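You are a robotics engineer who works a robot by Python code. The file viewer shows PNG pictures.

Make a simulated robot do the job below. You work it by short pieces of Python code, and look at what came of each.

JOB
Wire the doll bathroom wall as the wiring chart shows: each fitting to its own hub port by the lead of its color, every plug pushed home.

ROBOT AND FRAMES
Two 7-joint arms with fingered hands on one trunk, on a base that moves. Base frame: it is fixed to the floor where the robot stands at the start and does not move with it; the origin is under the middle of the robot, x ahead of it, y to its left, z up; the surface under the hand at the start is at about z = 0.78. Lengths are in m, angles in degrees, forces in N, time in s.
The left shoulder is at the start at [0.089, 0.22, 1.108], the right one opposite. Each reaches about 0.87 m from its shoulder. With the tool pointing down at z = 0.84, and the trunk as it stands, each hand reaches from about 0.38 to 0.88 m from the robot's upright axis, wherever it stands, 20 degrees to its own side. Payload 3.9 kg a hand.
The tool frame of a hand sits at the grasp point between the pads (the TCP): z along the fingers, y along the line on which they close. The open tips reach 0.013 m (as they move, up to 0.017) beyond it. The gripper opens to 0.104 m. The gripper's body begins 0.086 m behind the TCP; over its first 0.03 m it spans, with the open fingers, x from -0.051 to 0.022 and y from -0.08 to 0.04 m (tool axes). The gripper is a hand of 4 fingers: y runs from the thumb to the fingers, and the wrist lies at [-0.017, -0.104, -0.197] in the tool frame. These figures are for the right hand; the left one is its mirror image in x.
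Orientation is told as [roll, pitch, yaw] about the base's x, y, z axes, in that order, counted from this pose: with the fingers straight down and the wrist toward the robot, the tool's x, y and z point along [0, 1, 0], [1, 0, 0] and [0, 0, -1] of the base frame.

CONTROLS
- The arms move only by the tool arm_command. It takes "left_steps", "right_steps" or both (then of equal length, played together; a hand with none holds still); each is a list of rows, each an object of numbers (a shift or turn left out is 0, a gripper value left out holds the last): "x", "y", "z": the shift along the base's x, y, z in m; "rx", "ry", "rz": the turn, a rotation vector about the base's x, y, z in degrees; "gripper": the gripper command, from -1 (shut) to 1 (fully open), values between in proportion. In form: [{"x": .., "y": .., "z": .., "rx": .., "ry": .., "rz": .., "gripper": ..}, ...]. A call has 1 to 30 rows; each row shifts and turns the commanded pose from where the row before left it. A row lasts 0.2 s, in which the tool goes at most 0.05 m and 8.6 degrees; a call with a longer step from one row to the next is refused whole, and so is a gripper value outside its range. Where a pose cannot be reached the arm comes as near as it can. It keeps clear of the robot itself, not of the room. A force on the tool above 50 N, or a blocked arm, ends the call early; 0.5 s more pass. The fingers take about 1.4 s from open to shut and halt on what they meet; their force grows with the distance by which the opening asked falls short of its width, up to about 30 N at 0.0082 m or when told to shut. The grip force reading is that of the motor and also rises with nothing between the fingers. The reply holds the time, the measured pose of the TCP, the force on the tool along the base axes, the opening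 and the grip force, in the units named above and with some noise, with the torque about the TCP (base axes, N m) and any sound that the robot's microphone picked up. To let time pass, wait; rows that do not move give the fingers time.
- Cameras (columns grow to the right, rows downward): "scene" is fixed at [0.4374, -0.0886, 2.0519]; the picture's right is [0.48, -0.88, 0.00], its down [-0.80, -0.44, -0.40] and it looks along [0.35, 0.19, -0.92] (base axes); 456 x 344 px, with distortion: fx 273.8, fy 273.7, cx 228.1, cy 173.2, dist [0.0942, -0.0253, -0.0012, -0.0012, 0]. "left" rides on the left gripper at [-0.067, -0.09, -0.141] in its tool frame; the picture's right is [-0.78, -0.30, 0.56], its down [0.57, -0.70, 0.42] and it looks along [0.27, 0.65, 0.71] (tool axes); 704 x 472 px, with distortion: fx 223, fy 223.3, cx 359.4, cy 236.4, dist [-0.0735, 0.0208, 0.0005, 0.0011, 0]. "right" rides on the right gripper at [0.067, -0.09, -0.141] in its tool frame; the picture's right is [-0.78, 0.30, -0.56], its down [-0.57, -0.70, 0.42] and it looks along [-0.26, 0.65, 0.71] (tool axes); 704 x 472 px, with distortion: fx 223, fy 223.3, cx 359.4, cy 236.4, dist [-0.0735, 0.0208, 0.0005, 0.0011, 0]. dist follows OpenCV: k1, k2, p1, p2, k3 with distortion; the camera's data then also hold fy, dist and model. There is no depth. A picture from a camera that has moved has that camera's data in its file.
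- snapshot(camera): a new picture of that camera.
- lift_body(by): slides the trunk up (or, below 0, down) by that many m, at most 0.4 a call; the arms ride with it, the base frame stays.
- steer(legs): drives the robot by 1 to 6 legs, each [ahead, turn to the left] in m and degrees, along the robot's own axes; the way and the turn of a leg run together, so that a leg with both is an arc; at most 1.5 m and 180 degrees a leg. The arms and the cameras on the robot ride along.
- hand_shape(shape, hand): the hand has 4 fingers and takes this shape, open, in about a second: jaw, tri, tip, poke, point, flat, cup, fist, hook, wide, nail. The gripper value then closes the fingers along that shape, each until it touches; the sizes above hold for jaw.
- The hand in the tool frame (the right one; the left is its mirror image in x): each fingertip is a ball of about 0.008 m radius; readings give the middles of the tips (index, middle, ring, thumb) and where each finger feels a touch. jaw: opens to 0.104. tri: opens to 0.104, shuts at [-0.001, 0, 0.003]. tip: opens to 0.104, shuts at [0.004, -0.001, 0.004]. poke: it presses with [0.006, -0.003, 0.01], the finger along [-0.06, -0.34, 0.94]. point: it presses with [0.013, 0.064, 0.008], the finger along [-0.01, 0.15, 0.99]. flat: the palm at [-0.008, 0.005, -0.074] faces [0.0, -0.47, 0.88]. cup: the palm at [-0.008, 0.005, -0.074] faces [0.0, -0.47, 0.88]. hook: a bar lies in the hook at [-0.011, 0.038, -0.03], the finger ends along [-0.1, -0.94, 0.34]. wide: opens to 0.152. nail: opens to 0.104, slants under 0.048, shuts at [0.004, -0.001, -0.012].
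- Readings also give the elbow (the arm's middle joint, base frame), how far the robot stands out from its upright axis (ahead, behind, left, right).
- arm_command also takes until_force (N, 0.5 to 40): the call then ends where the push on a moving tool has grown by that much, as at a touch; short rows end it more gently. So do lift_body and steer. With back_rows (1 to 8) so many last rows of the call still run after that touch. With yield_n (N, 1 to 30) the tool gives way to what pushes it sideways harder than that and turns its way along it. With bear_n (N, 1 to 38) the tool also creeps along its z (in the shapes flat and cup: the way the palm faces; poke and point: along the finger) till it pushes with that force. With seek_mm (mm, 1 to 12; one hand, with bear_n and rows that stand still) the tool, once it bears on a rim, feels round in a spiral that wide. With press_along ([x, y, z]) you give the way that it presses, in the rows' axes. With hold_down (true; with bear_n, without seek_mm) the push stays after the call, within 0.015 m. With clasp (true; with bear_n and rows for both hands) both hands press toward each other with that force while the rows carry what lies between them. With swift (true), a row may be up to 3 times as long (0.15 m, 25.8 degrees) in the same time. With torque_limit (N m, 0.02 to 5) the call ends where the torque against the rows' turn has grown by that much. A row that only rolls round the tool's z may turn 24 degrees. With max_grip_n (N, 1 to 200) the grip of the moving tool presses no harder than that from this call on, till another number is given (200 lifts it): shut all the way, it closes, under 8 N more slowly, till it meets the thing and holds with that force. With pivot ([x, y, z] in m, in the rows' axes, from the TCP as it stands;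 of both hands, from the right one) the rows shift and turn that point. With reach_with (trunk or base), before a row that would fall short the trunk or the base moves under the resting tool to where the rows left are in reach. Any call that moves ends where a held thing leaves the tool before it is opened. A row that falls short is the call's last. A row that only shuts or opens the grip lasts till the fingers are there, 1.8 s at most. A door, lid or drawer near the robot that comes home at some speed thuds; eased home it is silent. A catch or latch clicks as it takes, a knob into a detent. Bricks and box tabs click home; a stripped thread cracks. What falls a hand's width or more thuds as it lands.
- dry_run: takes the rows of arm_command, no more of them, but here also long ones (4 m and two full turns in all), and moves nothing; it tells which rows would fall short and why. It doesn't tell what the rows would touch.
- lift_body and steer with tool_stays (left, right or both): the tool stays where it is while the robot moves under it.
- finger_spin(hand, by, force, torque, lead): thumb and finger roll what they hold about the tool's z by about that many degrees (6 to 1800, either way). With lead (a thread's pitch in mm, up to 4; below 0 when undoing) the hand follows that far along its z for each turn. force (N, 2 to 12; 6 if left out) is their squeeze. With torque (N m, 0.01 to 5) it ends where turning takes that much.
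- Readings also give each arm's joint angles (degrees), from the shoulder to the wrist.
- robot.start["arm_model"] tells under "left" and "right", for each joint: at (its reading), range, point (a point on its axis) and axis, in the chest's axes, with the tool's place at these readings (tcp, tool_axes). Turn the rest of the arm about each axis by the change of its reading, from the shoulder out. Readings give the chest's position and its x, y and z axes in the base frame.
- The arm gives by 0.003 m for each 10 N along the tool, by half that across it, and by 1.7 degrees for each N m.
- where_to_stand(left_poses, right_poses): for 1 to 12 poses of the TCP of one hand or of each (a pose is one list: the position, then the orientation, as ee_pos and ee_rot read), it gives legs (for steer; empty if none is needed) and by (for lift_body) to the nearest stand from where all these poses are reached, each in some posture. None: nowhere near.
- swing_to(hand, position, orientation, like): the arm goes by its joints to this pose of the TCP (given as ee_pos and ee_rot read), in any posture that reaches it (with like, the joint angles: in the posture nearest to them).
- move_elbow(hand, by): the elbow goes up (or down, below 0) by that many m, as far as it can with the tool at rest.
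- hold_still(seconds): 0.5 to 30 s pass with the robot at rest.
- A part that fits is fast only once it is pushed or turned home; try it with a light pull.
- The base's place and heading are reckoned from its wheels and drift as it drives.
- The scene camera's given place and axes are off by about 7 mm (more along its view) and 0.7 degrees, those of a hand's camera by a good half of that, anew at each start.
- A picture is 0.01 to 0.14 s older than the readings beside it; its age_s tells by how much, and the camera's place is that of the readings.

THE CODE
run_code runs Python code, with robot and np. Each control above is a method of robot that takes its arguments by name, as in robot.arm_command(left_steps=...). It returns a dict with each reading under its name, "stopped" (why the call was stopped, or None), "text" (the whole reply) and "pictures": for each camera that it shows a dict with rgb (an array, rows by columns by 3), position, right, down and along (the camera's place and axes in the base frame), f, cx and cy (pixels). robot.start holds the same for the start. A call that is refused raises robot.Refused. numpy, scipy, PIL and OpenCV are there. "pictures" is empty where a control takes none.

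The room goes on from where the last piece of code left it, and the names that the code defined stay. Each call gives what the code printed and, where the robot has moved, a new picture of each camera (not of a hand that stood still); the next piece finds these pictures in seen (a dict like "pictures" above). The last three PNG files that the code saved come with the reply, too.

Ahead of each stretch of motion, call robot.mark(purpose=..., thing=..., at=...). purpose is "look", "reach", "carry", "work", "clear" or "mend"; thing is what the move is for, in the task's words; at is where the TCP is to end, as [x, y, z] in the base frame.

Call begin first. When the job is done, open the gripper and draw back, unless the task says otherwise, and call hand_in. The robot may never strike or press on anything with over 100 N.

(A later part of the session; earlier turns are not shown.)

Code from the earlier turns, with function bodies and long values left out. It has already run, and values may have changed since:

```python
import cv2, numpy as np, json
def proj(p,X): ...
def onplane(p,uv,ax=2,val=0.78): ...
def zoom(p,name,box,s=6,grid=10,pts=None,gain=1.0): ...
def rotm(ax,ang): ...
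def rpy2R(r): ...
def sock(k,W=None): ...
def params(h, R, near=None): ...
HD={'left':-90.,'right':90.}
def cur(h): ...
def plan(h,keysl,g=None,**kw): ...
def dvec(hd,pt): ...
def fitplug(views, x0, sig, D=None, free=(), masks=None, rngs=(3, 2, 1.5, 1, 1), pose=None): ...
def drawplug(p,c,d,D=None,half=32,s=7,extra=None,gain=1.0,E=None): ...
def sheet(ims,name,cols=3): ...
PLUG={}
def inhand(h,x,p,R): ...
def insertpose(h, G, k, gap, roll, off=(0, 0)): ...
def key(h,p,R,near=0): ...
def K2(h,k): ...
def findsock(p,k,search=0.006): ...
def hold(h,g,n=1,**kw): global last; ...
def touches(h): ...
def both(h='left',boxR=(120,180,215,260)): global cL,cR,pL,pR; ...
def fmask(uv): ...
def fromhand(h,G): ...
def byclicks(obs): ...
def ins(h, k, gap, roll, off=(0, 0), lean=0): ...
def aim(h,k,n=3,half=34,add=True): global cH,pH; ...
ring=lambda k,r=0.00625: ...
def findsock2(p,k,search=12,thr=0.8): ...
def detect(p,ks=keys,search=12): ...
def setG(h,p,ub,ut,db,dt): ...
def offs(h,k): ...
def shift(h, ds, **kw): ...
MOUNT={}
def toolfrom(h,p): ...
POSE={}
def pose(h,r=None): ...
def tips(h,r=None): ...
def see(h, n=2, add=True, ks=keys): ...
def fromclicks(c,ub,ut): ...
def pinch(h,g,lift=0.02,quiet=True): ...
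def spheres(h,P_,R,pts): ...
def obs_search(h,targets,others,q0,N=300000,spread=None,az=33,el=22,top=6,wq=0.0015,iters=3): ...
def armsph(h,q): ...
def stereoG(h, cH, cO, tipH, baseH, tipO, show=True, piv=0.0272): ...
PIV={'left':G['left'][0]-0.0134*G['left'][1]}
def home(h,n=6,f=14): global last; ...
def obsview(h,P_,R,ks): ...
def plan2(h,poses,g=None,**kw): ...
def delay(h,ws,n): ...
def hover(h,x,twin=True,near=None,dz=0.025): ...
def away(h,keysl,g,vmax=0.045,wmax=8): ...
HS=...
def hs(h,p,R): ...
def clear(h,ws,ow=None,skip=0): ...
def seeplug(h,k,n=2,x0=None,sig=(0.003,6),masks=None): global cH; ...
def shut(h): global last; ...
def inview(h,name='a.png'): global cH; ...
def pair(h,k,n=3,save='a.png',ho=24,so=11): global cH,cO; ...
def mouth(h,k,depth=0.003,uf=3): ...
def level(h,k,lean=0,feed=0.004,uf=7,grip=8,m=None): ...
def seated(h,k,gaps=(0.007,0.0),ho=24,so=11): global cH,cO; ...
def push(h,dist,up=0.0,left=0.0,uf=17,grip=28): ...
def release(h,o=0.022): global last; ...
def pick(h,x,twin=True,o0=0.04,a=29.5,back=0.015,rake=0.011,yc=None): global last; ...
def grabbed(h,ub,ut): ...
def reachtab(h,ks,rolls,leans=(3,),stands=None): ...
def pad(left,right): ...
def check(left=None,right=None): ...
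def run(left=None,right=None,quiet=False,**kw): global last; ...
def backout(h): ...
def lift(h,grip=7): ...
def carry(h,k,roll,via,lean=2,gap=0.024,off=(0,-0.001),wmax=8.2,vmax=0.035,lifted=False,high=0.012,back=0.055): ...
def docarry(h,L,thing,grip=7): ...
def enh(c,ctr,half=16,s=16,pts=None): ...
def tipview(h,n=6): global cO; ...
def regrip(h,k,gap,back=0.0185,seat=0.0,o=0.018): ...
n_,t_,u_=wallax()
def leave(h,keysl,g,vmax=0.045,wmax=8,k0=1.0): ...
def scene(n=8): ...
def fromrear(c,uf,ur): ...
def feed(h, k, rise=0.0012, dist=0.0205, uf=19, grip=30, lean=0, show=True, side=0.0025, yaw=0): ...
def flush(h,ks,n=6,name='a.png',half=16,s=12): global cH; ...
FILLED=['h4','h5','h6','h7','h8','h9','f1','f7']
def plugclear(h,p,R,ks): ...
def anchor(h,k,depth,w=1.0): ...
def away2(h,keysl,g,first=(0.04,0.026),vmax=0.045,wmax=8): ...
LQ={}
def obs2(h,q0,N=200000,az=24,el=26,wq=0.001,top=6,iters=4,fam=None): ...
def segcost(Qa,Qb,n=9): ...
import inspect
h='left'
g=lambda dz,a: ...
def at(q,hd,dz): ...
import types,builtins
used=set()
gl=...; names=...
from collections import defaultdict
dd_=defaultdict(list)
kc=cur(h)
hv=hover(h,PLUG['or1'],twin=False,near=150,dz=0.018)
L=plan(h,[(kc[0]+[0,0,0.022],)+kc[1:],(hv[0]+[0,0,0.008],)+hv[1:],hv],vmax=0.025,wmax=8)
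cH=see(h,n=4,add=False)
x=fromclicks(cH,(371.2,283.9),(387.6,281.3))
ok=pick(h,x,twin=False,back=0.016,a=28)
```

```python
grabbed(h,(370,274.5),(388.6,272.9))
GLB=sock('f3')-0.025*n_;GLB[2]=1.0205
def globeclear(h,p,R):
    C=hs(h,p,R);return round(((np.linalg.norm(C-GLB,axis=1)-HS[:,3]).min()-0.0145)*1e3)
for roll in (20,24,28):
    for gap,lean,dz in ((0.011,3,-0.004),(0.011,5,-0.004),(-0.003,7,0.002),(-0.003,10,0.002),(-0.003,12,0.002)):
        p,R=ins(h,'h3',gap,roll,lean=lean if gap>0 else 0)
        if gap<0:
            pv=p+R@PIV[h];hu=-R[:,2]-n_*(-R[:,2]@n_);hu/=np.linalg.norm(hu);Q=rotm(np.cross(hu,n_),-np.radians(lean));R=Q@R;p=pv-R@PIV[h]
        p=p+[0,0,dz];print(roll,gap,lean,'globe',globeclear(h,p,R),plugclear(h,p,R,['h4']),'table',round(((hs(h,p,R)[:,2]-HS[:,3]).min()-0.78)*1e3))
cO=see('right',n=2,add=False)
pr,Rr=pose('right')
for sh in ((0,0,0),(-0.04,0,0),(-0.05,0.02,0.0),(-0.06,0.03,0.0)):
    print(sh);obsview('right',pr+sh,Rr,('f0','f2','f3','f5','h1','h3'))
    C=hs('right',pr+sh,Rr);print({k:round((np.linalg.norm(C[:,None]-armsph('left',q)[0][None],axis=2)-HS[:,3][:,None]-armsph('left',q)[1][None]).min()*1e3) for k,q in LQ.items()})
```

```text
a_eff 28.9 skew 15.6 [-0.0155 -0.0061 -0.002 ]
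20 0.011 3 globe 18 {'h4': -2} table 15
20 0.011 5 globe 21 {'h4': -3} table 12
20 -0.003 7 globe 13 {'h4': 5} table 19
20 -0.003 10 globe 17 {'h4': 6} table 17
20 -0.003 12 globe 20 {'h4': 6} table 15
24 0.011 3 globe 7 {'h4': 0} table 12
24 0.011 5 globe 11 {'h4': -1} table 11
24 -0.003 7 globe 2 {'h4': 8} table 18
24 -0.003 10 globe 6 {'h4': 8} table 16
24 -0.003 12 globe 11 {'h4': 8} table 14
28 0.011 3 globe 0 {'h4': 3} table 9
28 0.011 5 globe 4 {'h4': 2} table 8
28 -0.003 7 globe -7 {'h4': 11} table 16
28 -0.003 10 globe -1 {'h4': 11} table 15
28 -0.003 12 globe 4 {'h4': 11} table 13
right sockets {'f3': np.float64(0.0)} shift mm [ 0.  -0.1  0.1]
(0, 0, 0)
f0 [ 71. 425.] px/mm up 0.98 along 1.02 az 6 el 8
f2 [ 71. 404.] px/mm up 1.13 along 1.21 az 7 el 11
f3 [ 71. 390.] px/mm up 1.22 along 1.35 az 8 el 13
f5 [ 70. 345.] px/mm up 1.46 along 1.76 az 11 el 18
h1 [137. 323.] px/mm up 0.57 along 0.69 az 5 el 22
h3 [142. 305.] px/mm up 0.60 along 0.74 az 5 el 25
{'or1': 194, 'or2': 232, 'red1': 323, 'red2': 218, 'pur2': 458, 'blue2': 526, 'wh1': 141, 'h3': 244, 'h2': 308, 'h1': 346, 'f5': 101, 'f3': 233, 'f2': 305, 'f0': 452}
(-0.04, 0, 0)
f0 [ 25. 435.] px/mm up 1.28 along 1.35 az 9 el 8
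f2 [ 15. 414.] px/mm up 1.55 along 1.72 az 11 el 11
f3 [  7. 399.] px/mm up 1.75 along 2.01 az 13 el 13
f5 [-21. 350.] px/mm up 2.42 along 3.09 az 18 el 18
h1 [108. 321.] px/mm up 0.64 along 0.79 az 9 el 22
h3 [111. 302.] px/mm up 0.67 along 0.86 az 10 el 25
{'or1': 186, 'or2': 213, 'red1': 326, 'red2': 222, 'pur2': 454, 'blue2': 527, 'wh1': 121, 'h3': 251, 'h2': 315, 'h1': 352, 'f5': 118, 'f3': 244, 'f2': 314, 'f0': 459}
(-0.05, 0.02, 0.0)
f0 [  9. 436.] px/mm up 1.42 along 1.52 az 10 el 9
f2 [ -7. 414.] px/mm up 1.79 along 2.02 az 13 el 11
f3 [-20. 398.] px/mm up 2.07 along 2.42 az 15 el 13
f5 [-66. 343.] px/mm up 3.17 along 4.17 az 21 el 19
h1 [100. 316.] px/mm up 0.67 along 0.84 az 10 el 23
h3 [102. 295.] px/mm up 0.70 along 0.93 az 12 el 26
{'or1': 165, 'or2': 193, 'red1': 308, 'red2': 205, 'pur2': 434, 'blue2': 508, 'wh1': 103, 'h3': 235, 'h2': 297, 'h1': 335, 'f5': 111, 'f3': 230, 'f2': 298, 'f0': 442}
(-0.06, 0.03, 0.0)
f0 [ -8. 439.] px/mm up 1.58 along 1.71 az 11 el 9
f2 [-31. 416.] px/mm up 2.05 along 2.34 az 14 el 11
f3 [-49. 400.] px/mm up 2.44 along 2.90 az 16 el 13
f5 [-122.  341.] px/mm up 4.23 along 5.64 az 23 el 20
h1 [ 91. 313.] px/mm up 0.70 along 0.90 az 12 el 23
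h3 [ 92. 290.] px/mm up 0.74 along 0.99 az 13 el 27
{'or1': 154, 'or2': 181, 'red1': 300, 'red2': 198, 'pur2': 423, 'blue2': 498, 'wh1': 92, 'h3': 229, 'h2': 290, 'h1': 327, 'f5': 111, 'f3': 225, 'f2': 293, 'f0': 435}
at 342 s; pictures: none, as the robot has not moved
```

```python
cp=pr+Rr@MOUNT['right'][0];Qz=rotm(np.array([0,0,1.]),np.radians(-16));R3=Qz@Rr;P3=cp+[-0.05,0.015,0.0]-R3@MOUNT['right'][0];print(P3)
obsview('right',P3,R3,('f0','f2','f3','f5','h1','h3'))
C=hs('right',P3,R3);print({k:round((np.linalg.norm(C[:,None]-armsph('left',q)[0][None],axis=2)-HS[:,3][:,None]-armsph('left',q)[1][None]).min()*1e3) for k,q in LQ.items()});clear('right',[(P3,R3)])
LR=plan2('right',[(P3,R3)],vmax=0.015,wmax=5)
L=carry(h,'h3',22,[(np.array([0.63,0.12,0.88]),115,29,-6),(np.array([0.75,0.21,0.895]),50,29,-16)],lean=3,off=(0,0),high=0.035,back=0.04,vmax=0.03)
print(check(left=L,right=LR));print([globeclear(h,w[0],w[1]) for w in L][-6:],[min(plugclear(h,w[0],w[1],['h4','f4']).values()) for w in L][-6:])
```

```text
[ 0.720546   -0.11236132  0.94883071]
f0 [177. 410.] px/mm up 0.59 along 0.57 az 10 el 9
f2 [165. 394.] px/mm up 0.73 along 0.73 az 13 el 11
f3 [157. 383.] px/mm up 0.82 along 0.84 az 15 el 13
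f5 [129. 348.] px/mm up 1.11 along 1.24 az 20 el 19
h1 [199. 327.] px/mm up 0.48 along 0.54 az 10 el 23
h3 [197. 311.] px/mm up 0.52 along 0.61 az 12 el 26
{'or1': 154, 'or2': 188, 'red1': 288, 'red2': 184, 'pur2': 418, 'blue2': 488, 'wh1': 101, 'h3': 211, 'h2': 275, 'h1': 312, 'f5': 84, 'f3': 204, 'f2': 274, 'f0': 419}
right clearance wall/lamps/table/other [0.103 0.091 0.121 0.137] at rows [0 0 0 0]
23 every row is in reach
left clearance wall/lamps/table/other [0.024 0.001 0.018 0.142] at rows [22 22 22  9]
left clearance wall/lamps/table/other [-0.002 -0.004  0.017  0.249] at rows [0 0 0 0]
lens at home [0.898 0.19  0.98 ]
every row is in reach
[91, 77, 59, 38, 21, 17] [85, 77, 60, 36, 15, 5]
at 342 s; pictures: scene
```

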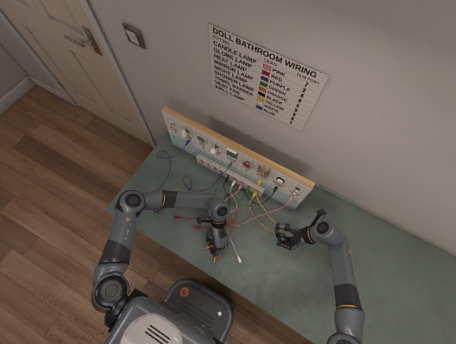

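```python
cS=scene();print(proj(cS,[GLB,GLB+0.0145*t_]))
zoom(cS,'c.png',(198,138,228,168),20,gain=1.0,grid=5,pts=proj(cS,[GLB,GLB+0.0145*t_,GLB-0.0145*t_,sock('f3')]))
Qz=rotm(np.array([0,0,1.]),np.radians(-9));R3=Qz@Rr;P3=cp+[-0.045,0.02,0.0]-R3@MOUNT['right'][0];obsview('right',P3,R3,('f0','f5','h1','h3'))
LR=plan2('right',[(P3,R3)],vmax=0.012,wmax=4)
print(check(left=L,right=LR))
robot.mark(purpose='carry',thing='orange lead plug to hub port 3',at=[float(v) for v in L[-1][0]])
last=r=run(left=L,right=LR,max_grip_n=7)
pair(h,'h3');tipview(h)
```

```text
[[213.23593748 149.3922826 ]
 [210.32557228 147.84714187]]
f0 [125. 415.] px/mm up 0.75 along 0.74 az 10 el 9
f5 [ 77. 343.] px/mm up 1.42 along 1.70 az 20 el 19
h1 [163. 323.] px/mm up 0.53 along 0.62 az 10 el 23
h3 [163. 305.] px/mm up 0.57 along 0.70 az 11 el 26
every row is in reach
t 347.2 stopped None
["left joints allow a turn about the tool's z of: [80.0, -360.0]", "right joints allow a turn about the tool's z of: [290.0, -80.0]"]
left {'ee_pos': [0.8714, 0.2161, 0.8002], 'ee_rot': [-25.8, 21.8, 103.3], 'ft_force': [-0.2, -0.4, 0.4], 'wrist_torque': [0.01, 0.01, -0.01], 'opening': 0.0033, 'grip_force': 3.4, 'fingertips': [[-0.0082, 0.0063, -0.011], [0.0101, -0.0029, -0.0566], [0.0304, -0.0053, -0.0638], [0.0, -0.0146, -0.0127]], 'touch': [[-0.0049, 0.0015, -0.0102], None, None, [-0.0023, -0.0082, -0.0103]], 'joint angles': [89.8, 50.5, -104.5, 72.1, -100.2, 67.1, -18.5], 'elbow': [0.5393, 0.3492, 1.153]}
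right {'ee_pos': [0.7109, -0.118, 0.9481], 'ee_rot': [-54.0, 61.5, -150.6], 'ft_force': [0.3, -0.4, 0.3], 'wrist_torque': [-0.03, 0.0, -0.01], 'opening': 0.023, 'grip_force': 0.0, 'fingertips': [[0.0087, 0.018, -0.0116], [-0.0104, -0.0043, -0.046], [-0.0303, -0.0067, -0.0538], [-0.0001, -0.0188, -0.013]], 'joint angles': [85.5, 80.3, -98.2, 96.1, -33.7, 67.6, -60.5], 'elbow': [0.4401, -0.4558, 1.1761]}
chest [0.1942, -0.0001, 1.1029] [0.1965, -0.0004, 0.0]
left sockets {'f3': np.float64(0.1), 'h1': np.float64(0.2), 'h2': np.float64(0.2), 'h3': np.float64(0.3)} shift mm [-1.   0.6 -0.5]
right sockets {'f2': np.float64(0.4), 'f5': np.float64(0.2)} shift mm [ 0.5 -0.5  0.8]
tip minus socket (in, left, up) mm [-8.8  0.7 -1.9] heading-wall -0.2 pitch 2.9
predicted own base/tip [[370.0, 274.5], [388.4, 272.9]] other tip [[165. 303.]]
right sockets {'f3': np.float64(0.1), 'f5': np.float64(0.2), 'h3': np.float64(0.4)} shift mm [ 0.2 -0.3  0.9]
at 348 s; pictures: scene, right, left, c.png, a.png, b.png
```

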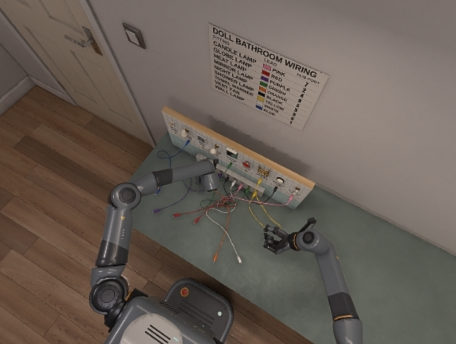

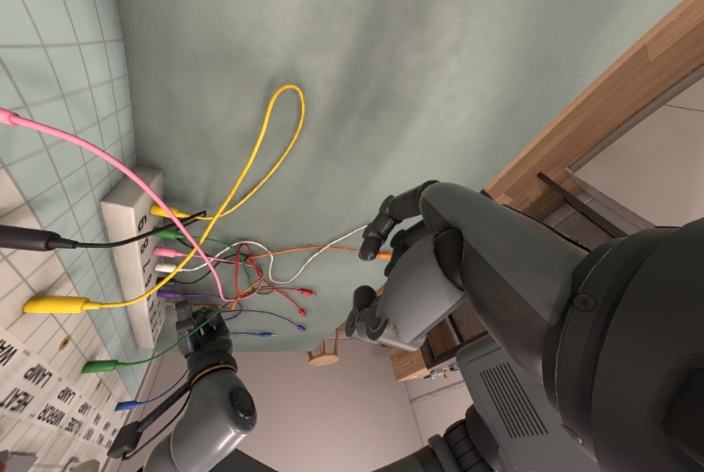

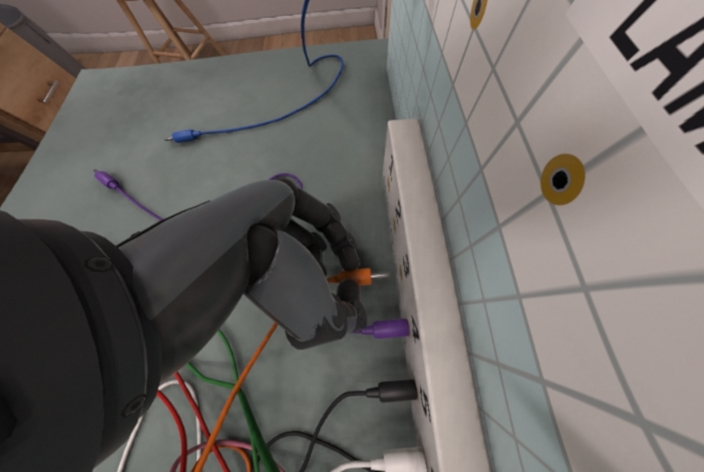

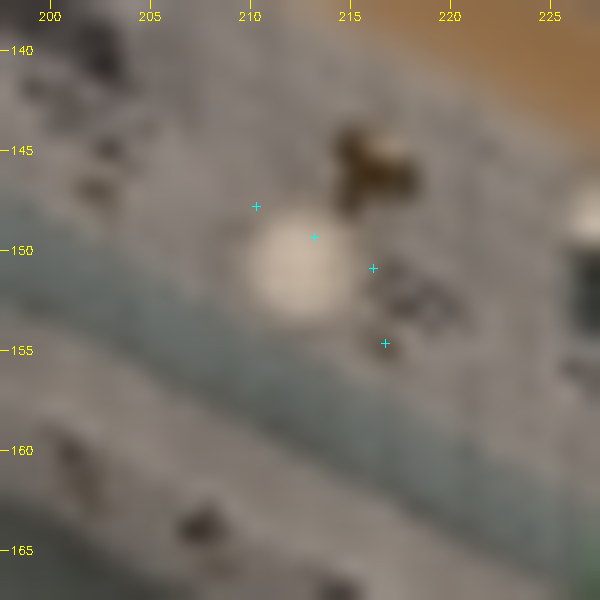

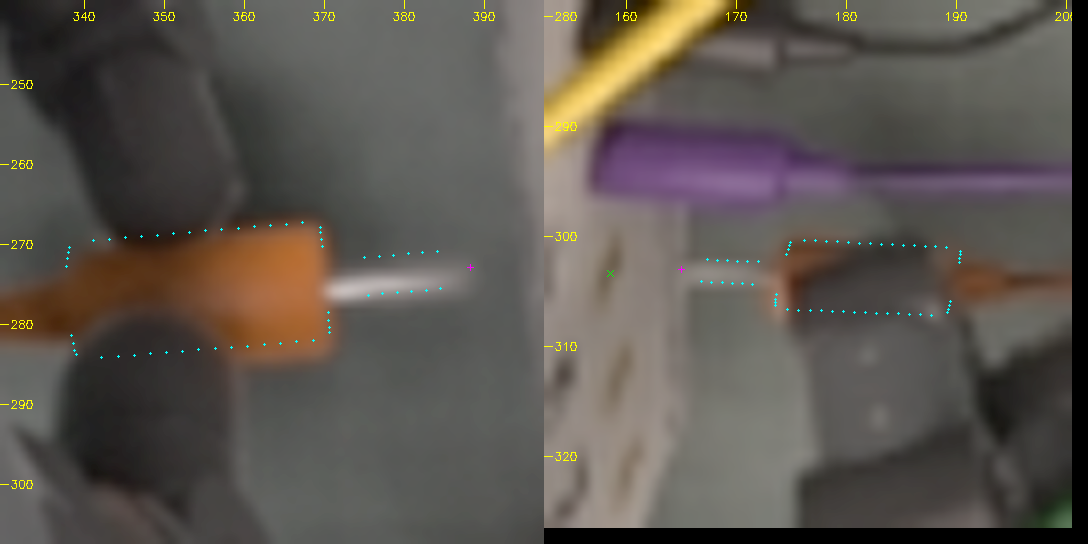

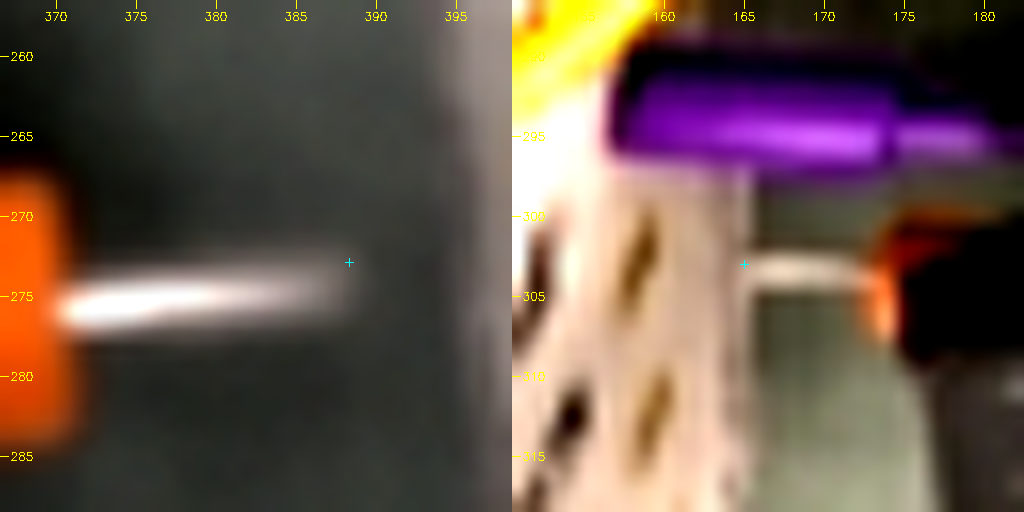

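```python
GLB=sock('f3')-0.030*n_;GLB[2]=1.018
def globeclear(h,p,R):
    C=hs(h,p,R);return round(((np.linalg.norm(C-GLB,axis=1)-HS[:,3]).min()-0.012)*1e3)
print(proj(cS,GLB),proj(cO,[sock('h3'),sock('h2'),sock('h1')]))
stereoG(h,cH,cO,(388.6,274.2),(370.2,275.6),(165,303.7),show=False)
robot.mark(purpose='work',thing='orange plug into hub port 3',at=[float(v) for v in pose(h)[0]+0.024*n_])
r=mouth(h,'h3')
pair(h,'h3');print(globeclear(h,*pose(h)))
```

```text
[[212.64061157 150.56702558]] [[158.54542964 303.36079334]
 [159.37396236 313.12075026]
 [160.13442836 321.8460077 ]]
resid [array([-0.3, -0. ]), array([-0.1, -0. ])] pinch to tip 0.0295 a_eff 27.8 skew 16.9
tip minus socket (in, left, up) mm [-8.9 -0.5 -0. ] heading-wall -1.0 pitch 4.4
t 349.0 stopped None
["left joints allow a turn about the tool's z of: [80.0, -360.0]"]
left {'ee_pos': [0.8825, 0.2166, 0.8006], 'ee_rot': [-25.7, 21.9, 103.3], 'ft_force': [-0.2, 0.3, 0.1], 'wrist_torque': [-0.02, -0.03, -0.03], 'opening': 0.0046, 'grip_force': 2.6, 'fingertips': [[-0.0075, 0.0071, -0.0121], [0.0109, -0.0027, -0.0533], [0.0299, -0.0046, -0.0614], [0.0, -0.0146, -0.0127]], 'touch': [[-0.0036, 0.0022, -0.0105], None, None, [-0.0029, -0.0082, -0.0104]], 'joint angles': [89.4, 49.1, -104.0, 68.9, -99.6, 67.1, -20.3], 'elbow': [0.547, 0.3393, 1.1503]}
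chest [0.1942, -0.0002, 1.1029] [0.1965, -0.0004, 0.0]
left sockets {'f3': np.float64(0.0), 'h1': np.float64(0.1), 'h3': np.float64(0.1)} shift mm [-0.2 -0.6 -0.7]
right sockets {'f3': np.float64(0.2), 'f5': np.float64(0.2)} shift mm [ 0.3 -0.3  0.7]
tip minus socket (in, left, up) mm [ 1.8 -0.1  0.9] heading-wall -1.0 pitch 4.4
predicted own base/tip [[370.0, 275.6], [388.6, 274.2]] other tip [[157.  303.8]]
10
at 349 s; pictures: scene, left, a.png
```

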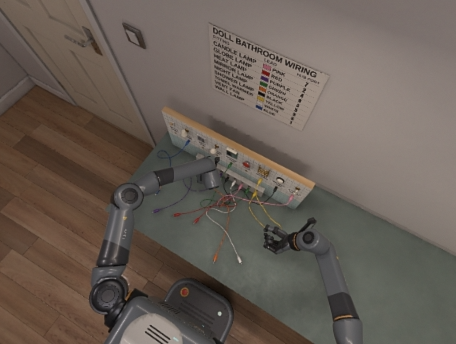

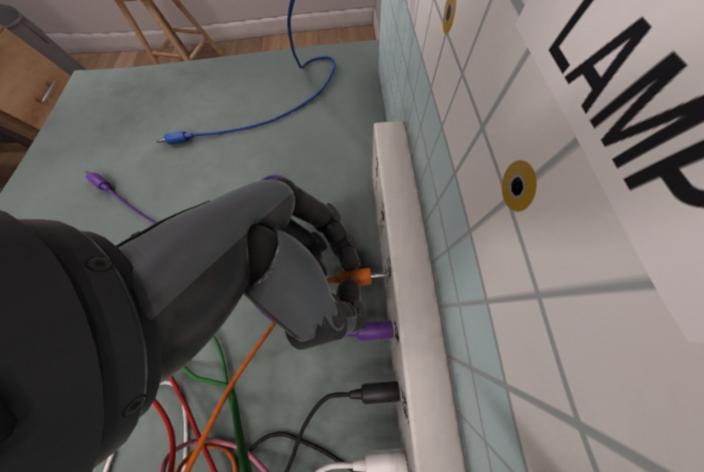

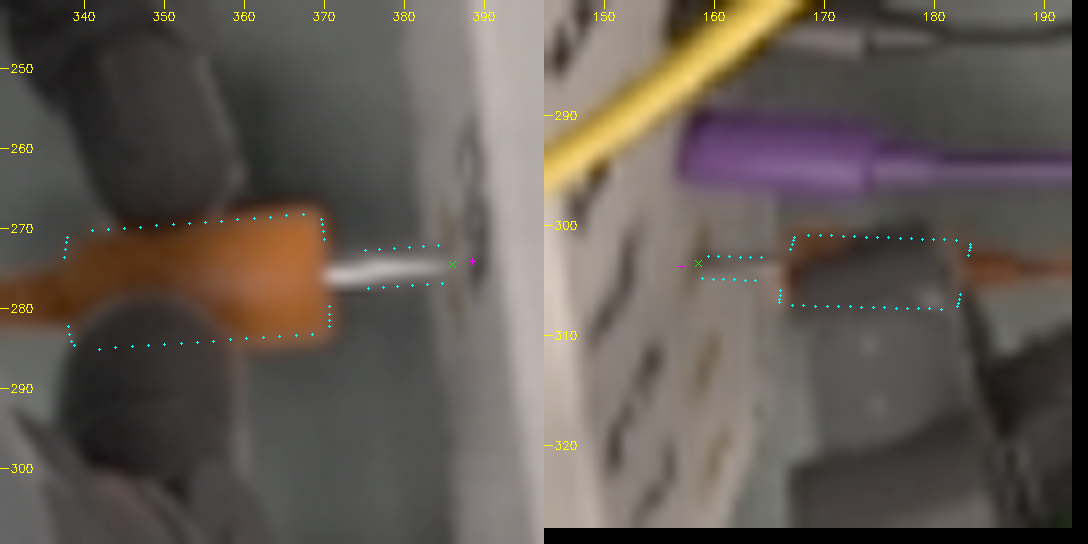

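```python
r=feed(h,'h3',lean=5,dist=0.0225,uf=21,rise=0.0008)
print(globeclear(h,*pose(h)))
```

```text
angle 4.5 off [-0.  -1.2  2. ]
left clearance wall/lamps/table/other [-0.002 -0.002  0.016  0.216] at rows [0 0 0 0]
t 351.5 stopped None
["left joints allow a turn about the tool's z of: [80.0, -360.0]", 'heard: snap']
left {'ee_pos': [0.8979, 0.2146, 0.803], 'ee_rot': [-30.8, 23.0, 103.0], 'ft_force': [-17.6, 4.8, 0.1], 'wrist_torque': [-0.04, -0.12, 0.11], 'opening': 0.0018, 'grip_force': 29.0, 'fingertips': [[-0.0078, 0.007, -0.011], [0.0111, -0.0015, -0.057], [0.0306, -0.0044, -0.0643], [0.0033, -0.0124, -0.0146]], 'touch': [[-0.0051, 0.0032, -0.0069], None, None, [-0.0003, -0.0063, -0.0086]], 'joint angles': [89.1, 47.1, -104.1, 66.9, -102.8, 64.8, -15.7], 'elbow': [0.5517, 0.3308, 1.1469]}
chest [0.192, 0.0001, 1.102] [0.1964, -0.0004, 0.1]
tips [[0.8963, 0.2262, 0.8126], [0.8895, 0.2053, 0.8178]]
touch 0 [0.8973 0.2209 0.8096]
touch 3 [0.8945 0.2109 0.8124]
left sockets {'f2': np.float64(0.4), 'f3': np.float64(0.2), 'h2': np.float64(0.2)} shift mm [-0.7  0.4  0.2]
right sockets {'f3': np.float64(0.1), 'f5': np.float64(0.1)} shift mm [0.4 0.1 0.4]
pinch minus socket [-12.5  -0.    0.9]
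10
at 352 s; pictures: scene, left, a.png
```

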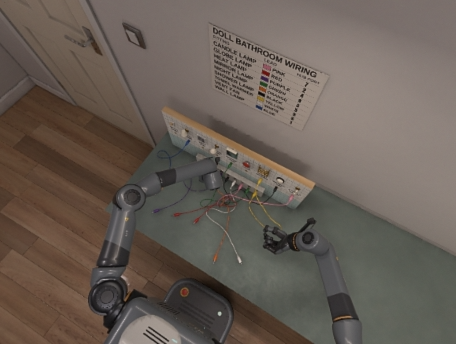

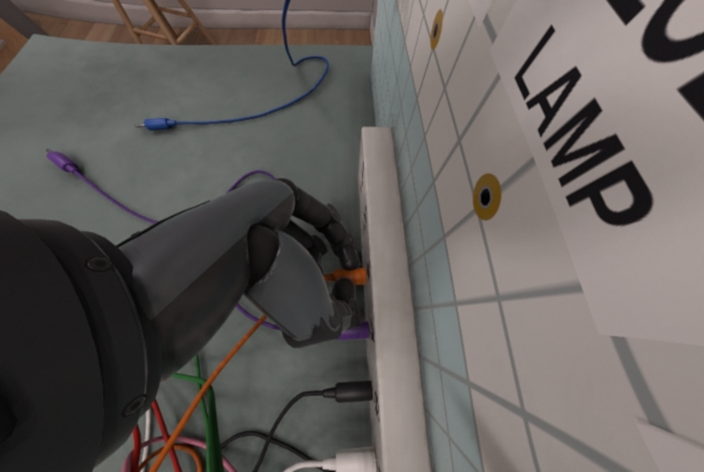

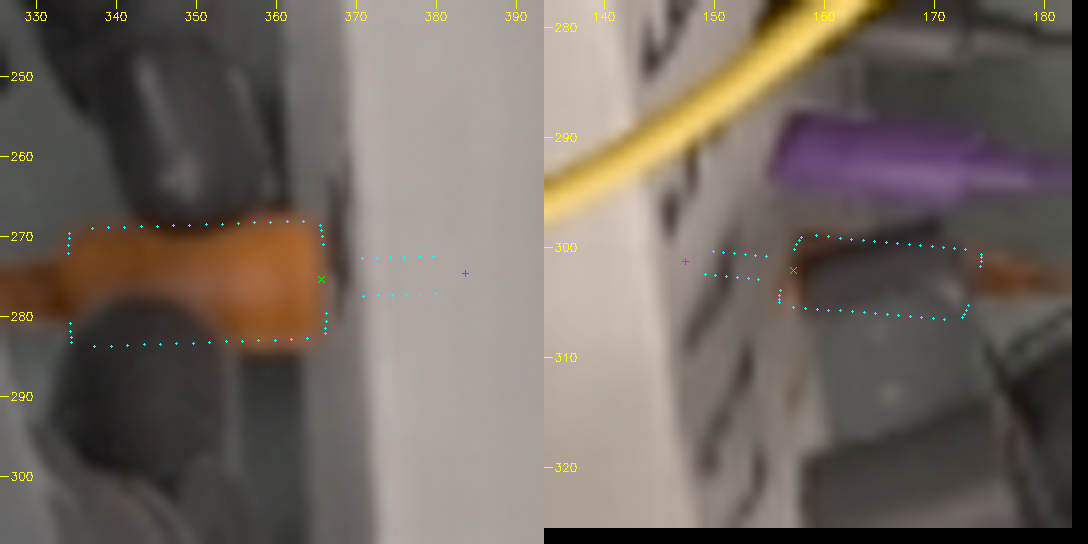

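```python
robot.mark(purpose='clear',thing='orange plug in hub port 3',at=[float(v) for v in pose(h)[0]])
release(h);FILLED.append('h3')
cS=scene(10);cO=see('right',n=6,add=False);cH=see(h,add=False)
zoom(cS,'a.png',(145,180,265,275),10,gain=1.3,grid=5)
zoom(cO,'b.png',(190,220,370,345),8,gain=1.3);
for k in ('pur2','blue2'):
    x0=np.array(PLUG[k],float);xx,D,sd,E=fitplug([cH],x0,[0.004,0.004,0.0001,6,0.1],rngs=(4,3,2,1.5,1,1));print(k,xx.round(4),((xx-x0)[:2]*1e3).round(1));PLUG[k]=xx
sheet([drawplug(cH,PLUG[k][:3],dvec(PLUG[k][3],0),half=30,s=7,gain=1.3) for k in ('pur2','blue2')]+[drawplug(cH,sock('h3'),n_,half=30,s=7,gain=1.6)],'c.png')
```

```text
None 0.0238 [-0.3, 0.1, 0.4] None []
right sockets {'f5': np.float64(0.1)} shift mm [ 0.5 -0.2  1.3]
left sockets {'f2': np.float64(0.0), 'f3': np.float64(0.0), 'h1': np.float64(0.1), 'h2': np.float64(0.1)} shift mm [-0.8  0.1  1.6]
pur2 [ 5.919000e-01  3.686000e-01  7.862000e-01  1.396371e+02 -3.500000e-02] [-0.5 -0.1]
blue2 [ 6.730000e-01  4.111000e-01  7.862000e-01 -1.771848e+02 -5.100000e-03] [-1.   0.8]
at 353 s; pictures: scene, left, a.png, b.png, c.png
```

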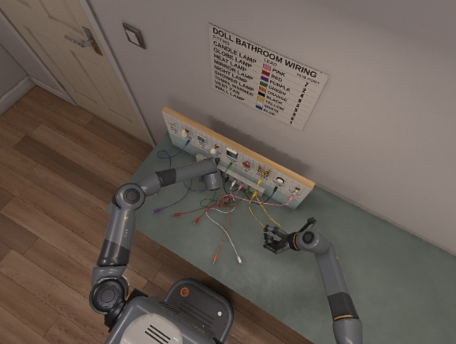

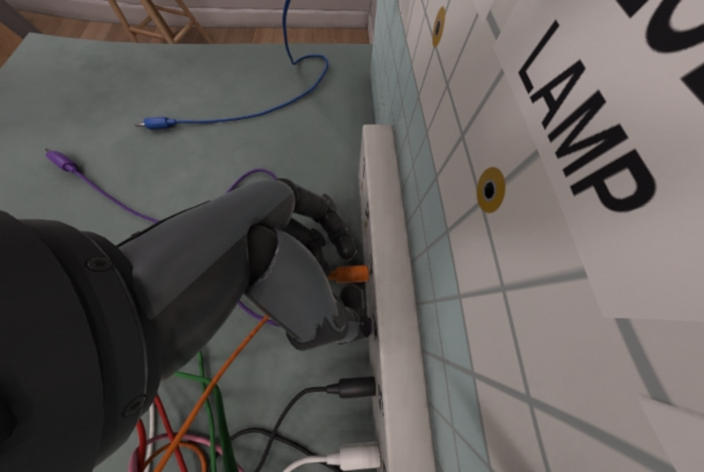

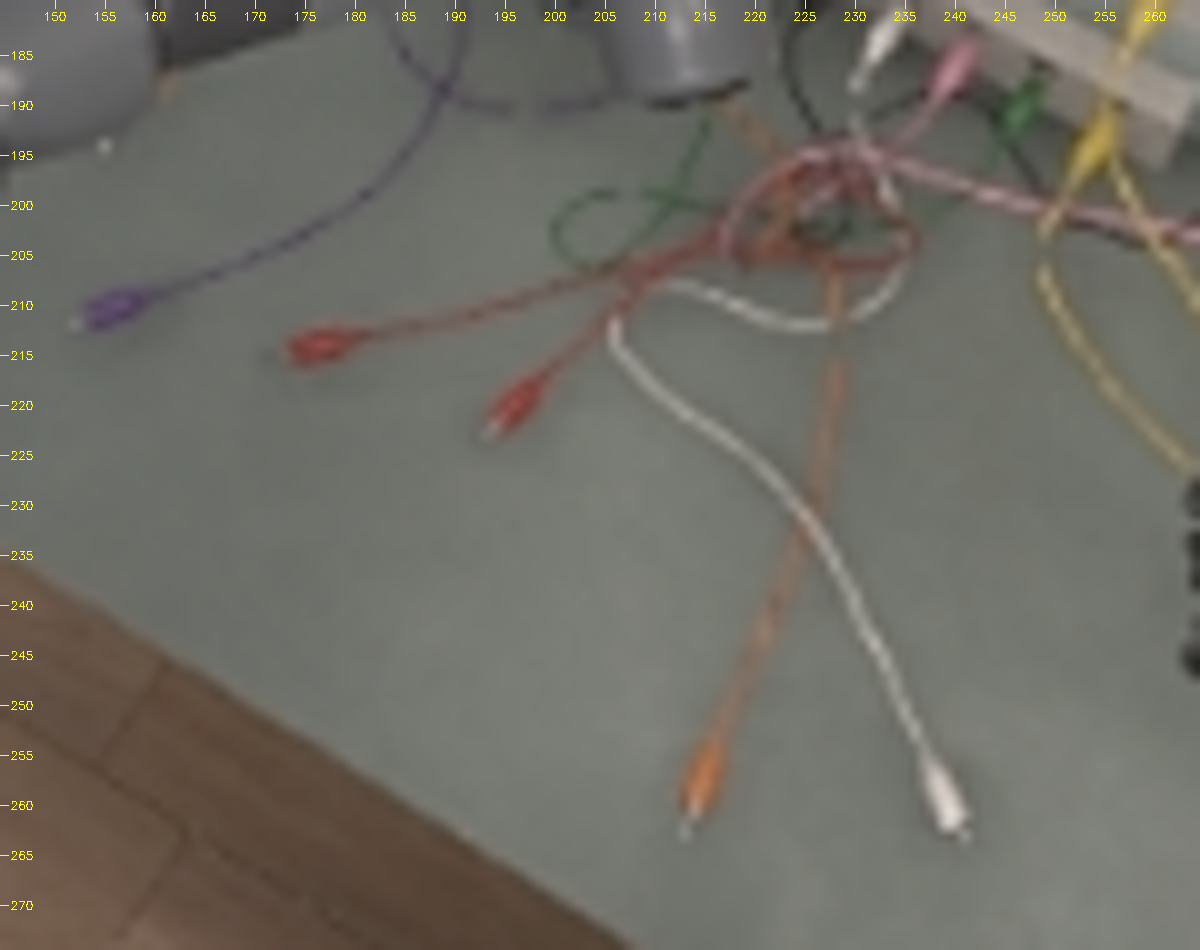

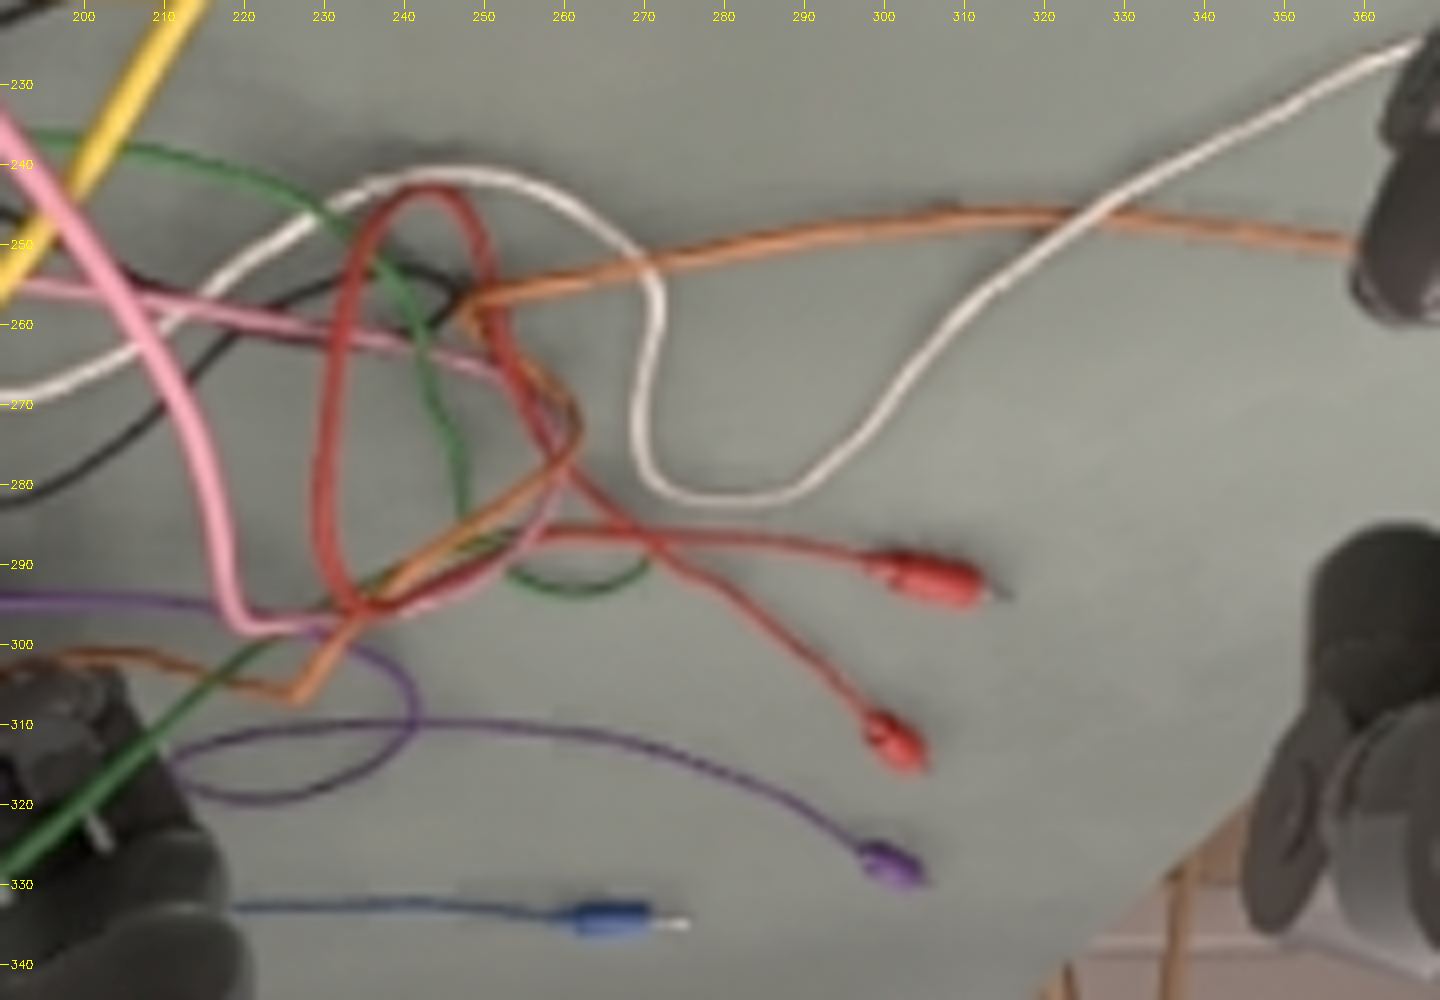

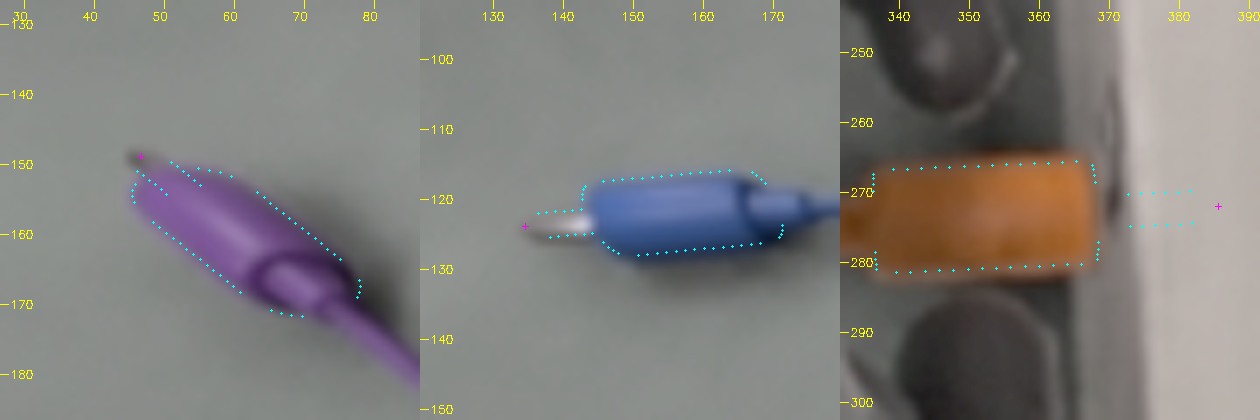

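```python
def plen(px): 
    X=onplane(cS,px,2,0.783);return np.linalg.norm(np.diff(X,axis=0),axis=1).sum()
print('orange',plen([(198.3,248.5),(203,225),(206,202),(208,198.5),(211.5,197),(215,198.5),(216.5,202),(213,215),(209.5,232),(206.8,249.5)]))
print('pink',plen([(177.5,234),(175.5,210),(172.8,190),(174.5,186),(178,184.5),(182,186),(183.5,190),(184,210),(185.5,232.5)]))
print('red',plen([(171,215),(190,209),(206,203.5),(218,200.7),(222,202.5),(223,206),(220,209.5),(205,213.5),(190,218),(171.5,223)]))
print('yellow',plen([(276.5,237.7),(298,232),(318,224.7),(323,224.3),(327,227),(328,231),(325,234.3),(305,238.5),(279.5,246.3)]))
cO2=cO;cL=see('left',n=6,add=False)
zoom(cL,'a.png',(100,290,330,472),6,gain=1.6)
zoom(cS,'b.png',(195,180,250,220),22,gain=1.3,grid=5)
zoom(cO,'c.png',(170,235,280,325),12,gain=1.3,grid=5);
```

```text
orange 0.518078406264315
pink 0.5077110567694104
red 0.524102673392979
yellow 0.5080129239864775
left sockets {'f2': np.float64(0.0), 'f3': np.float64(0.1), 'h1': np.float64(0.2), 'h2': np.float64(0.2)} shift mm [-0.8  0.1  1.6]
at 353 s; pictures: a.png, b.png, c.png
```

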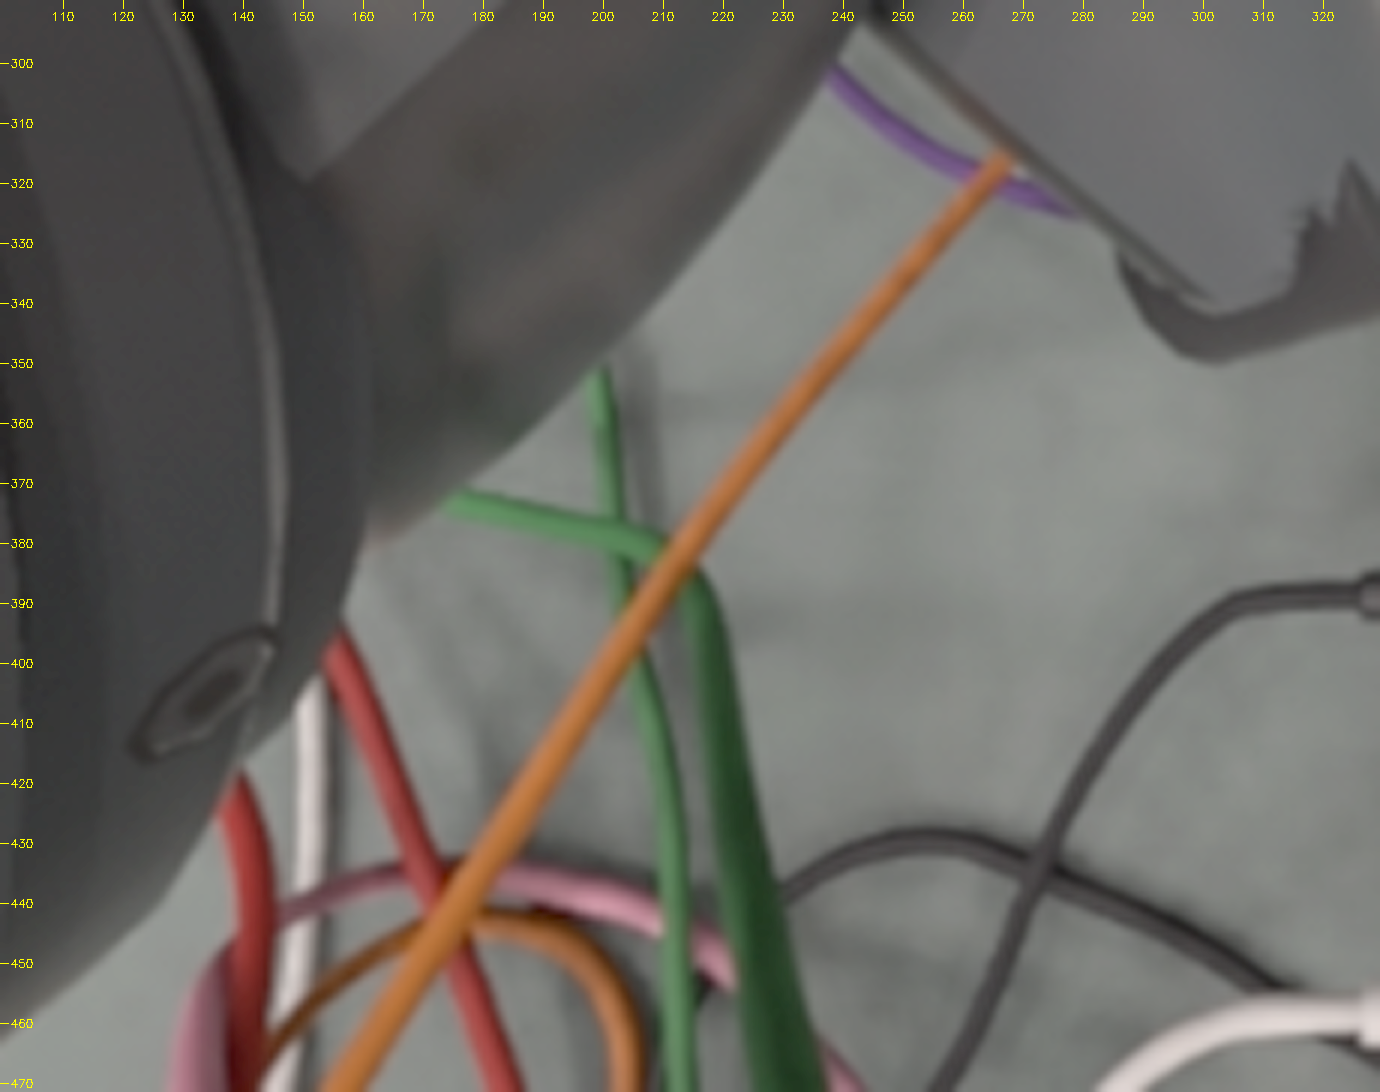

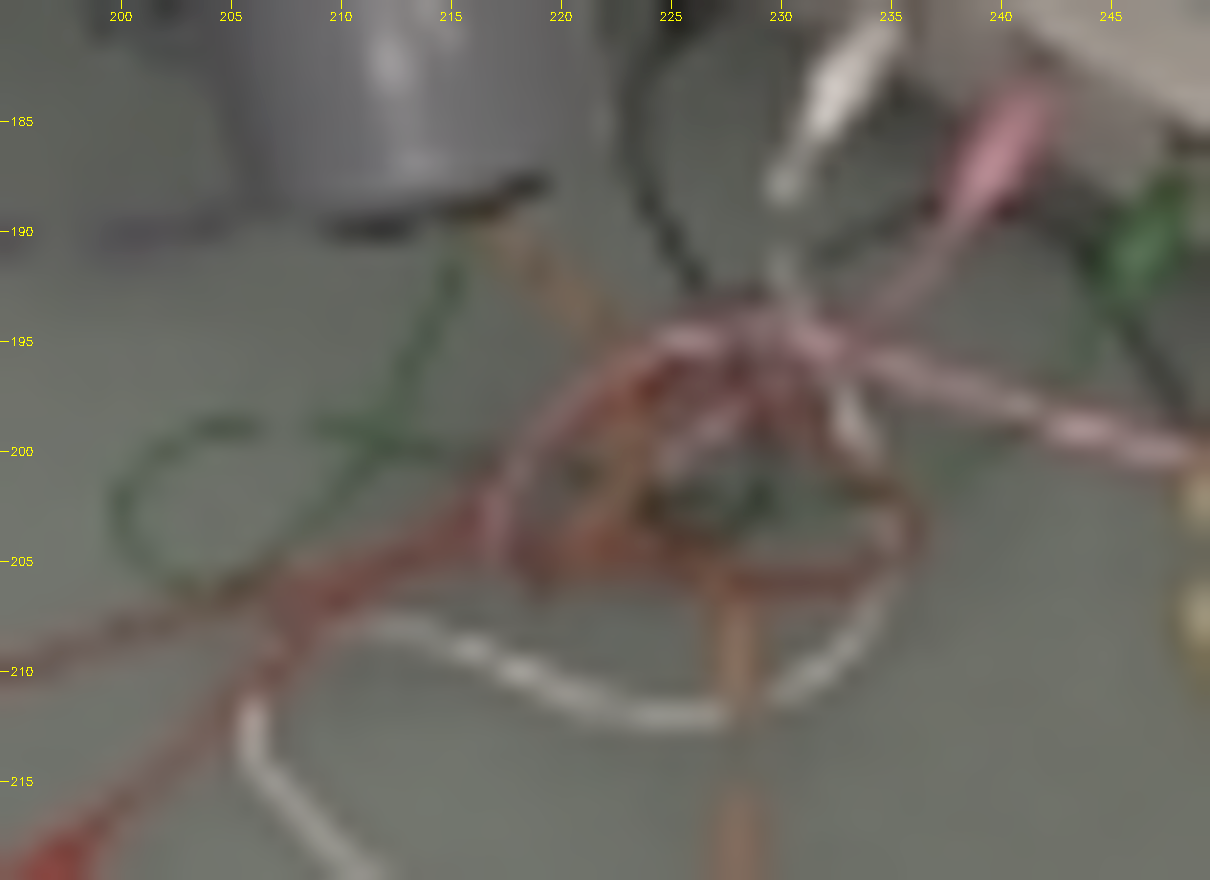

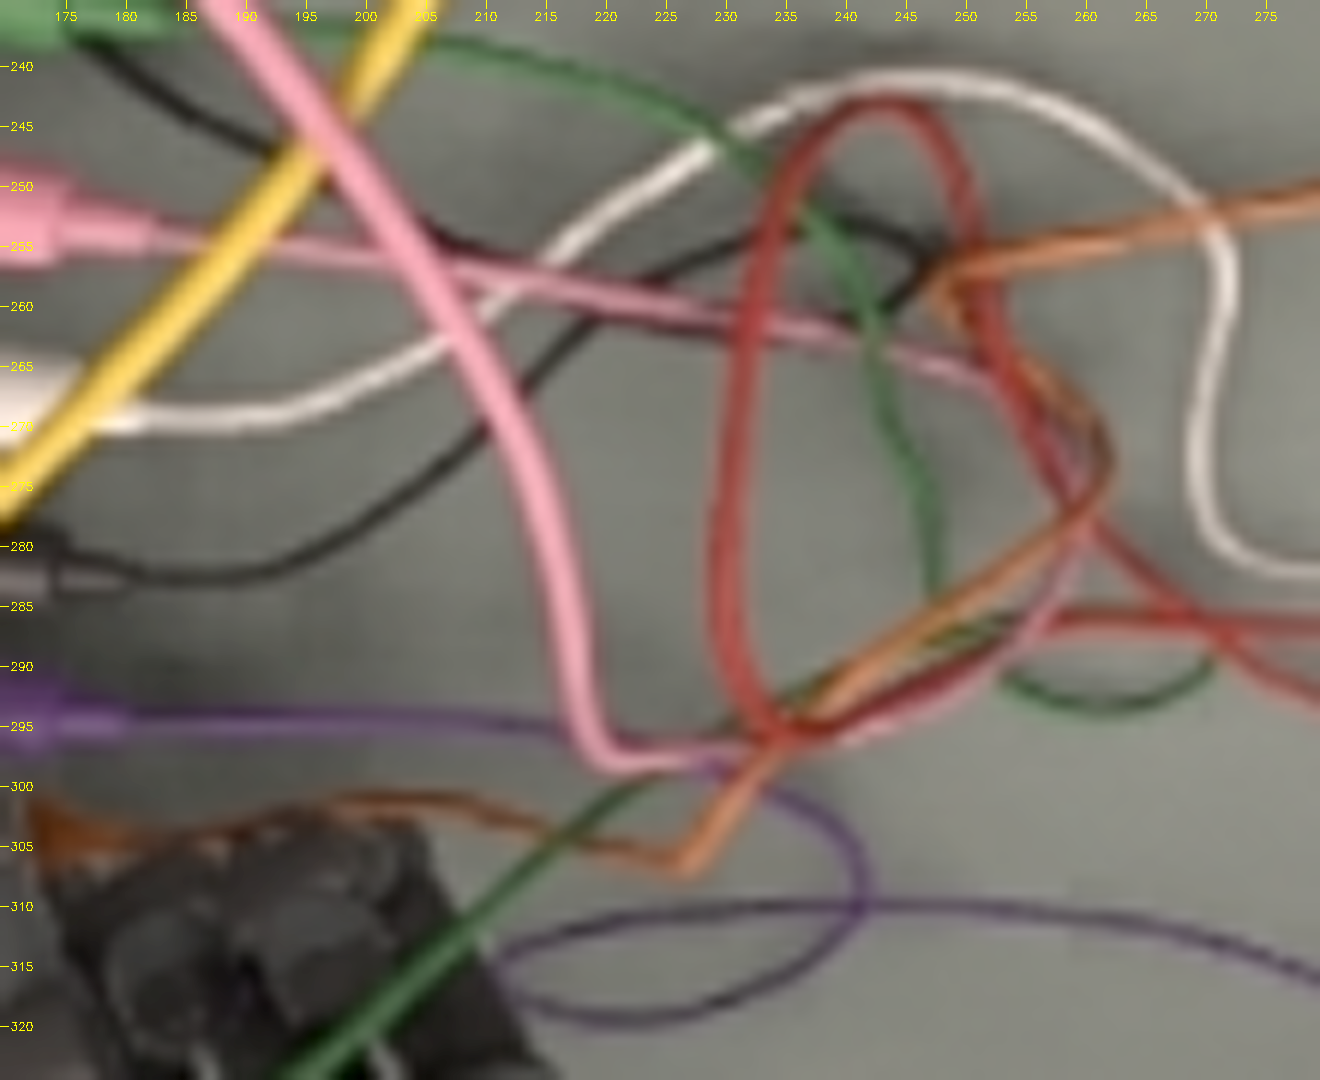

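```python
PLUG['red1']=fromrear(cS,(173.5,214.9),(179.5,213.5));PLUG['red2']=fromrear(cS,(194,222),(198.2,218));PLUG['or2']=fromrear(cS,(214,260.4),(215.7,254.6))
print({k:PLUG[k].round(4) for k in ('red1','red2','or2')})
HD[h]=params(h,pose(h)[1],15)[0]
hv=hover(h,PLUG['red1'],twin=False,near=140,dz=0.02);kc=cur(h);print(kc,hv)
L=away2(h,[(np.array([0.78,0.27,0.90]),45,30,-15),(np.array([0.66,0.285,0.865]),115,29,-5),hv],0.024,first=(0.045,0.035))
print(len(L),check(left=L));clear(h,L);print([globeclear(h,w[0],w[1]) for w in L][:6],[min(plugclear(h,w[0],w[1],['h4','f4','f1']).values()) for w in L])
```

```text
{'red1': array([  0.6218,   0.2762,   0.7862, 131.9841,   0.    ]), 'red2': array([  0.6381,   0.1748,   0.7862, 163.7331,   0.    ]), 'or2': array([ 5.350000e-01,  9.700000e-03,  7.862000e-01, -1.677057e+02,
        0.000000e+00])}
(array([0.89700057, 0.21261639, 0.80303519]), np.float64(12.511442713012737), np.float64(30.928432977905263), np.float64(-23.047086173520597)) (array([0.62930048, 0.26455383, 0.79715566]), np.float64(142.98409458292468), 29.5, -3)
19 every row is in reach
left clearance wall/lamps/table/other [0.016 0.006 0.02  0.206] at rows [ 0  0 18  6]
[15, 38, 55, 67, 75, 81] [17, 47, 69, 82, 93, 103, 112, 121, 118, 111, 104, 98, 94, 92, 92, 95, 99, 96, 91]
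at 353 s; pictures: scene
```

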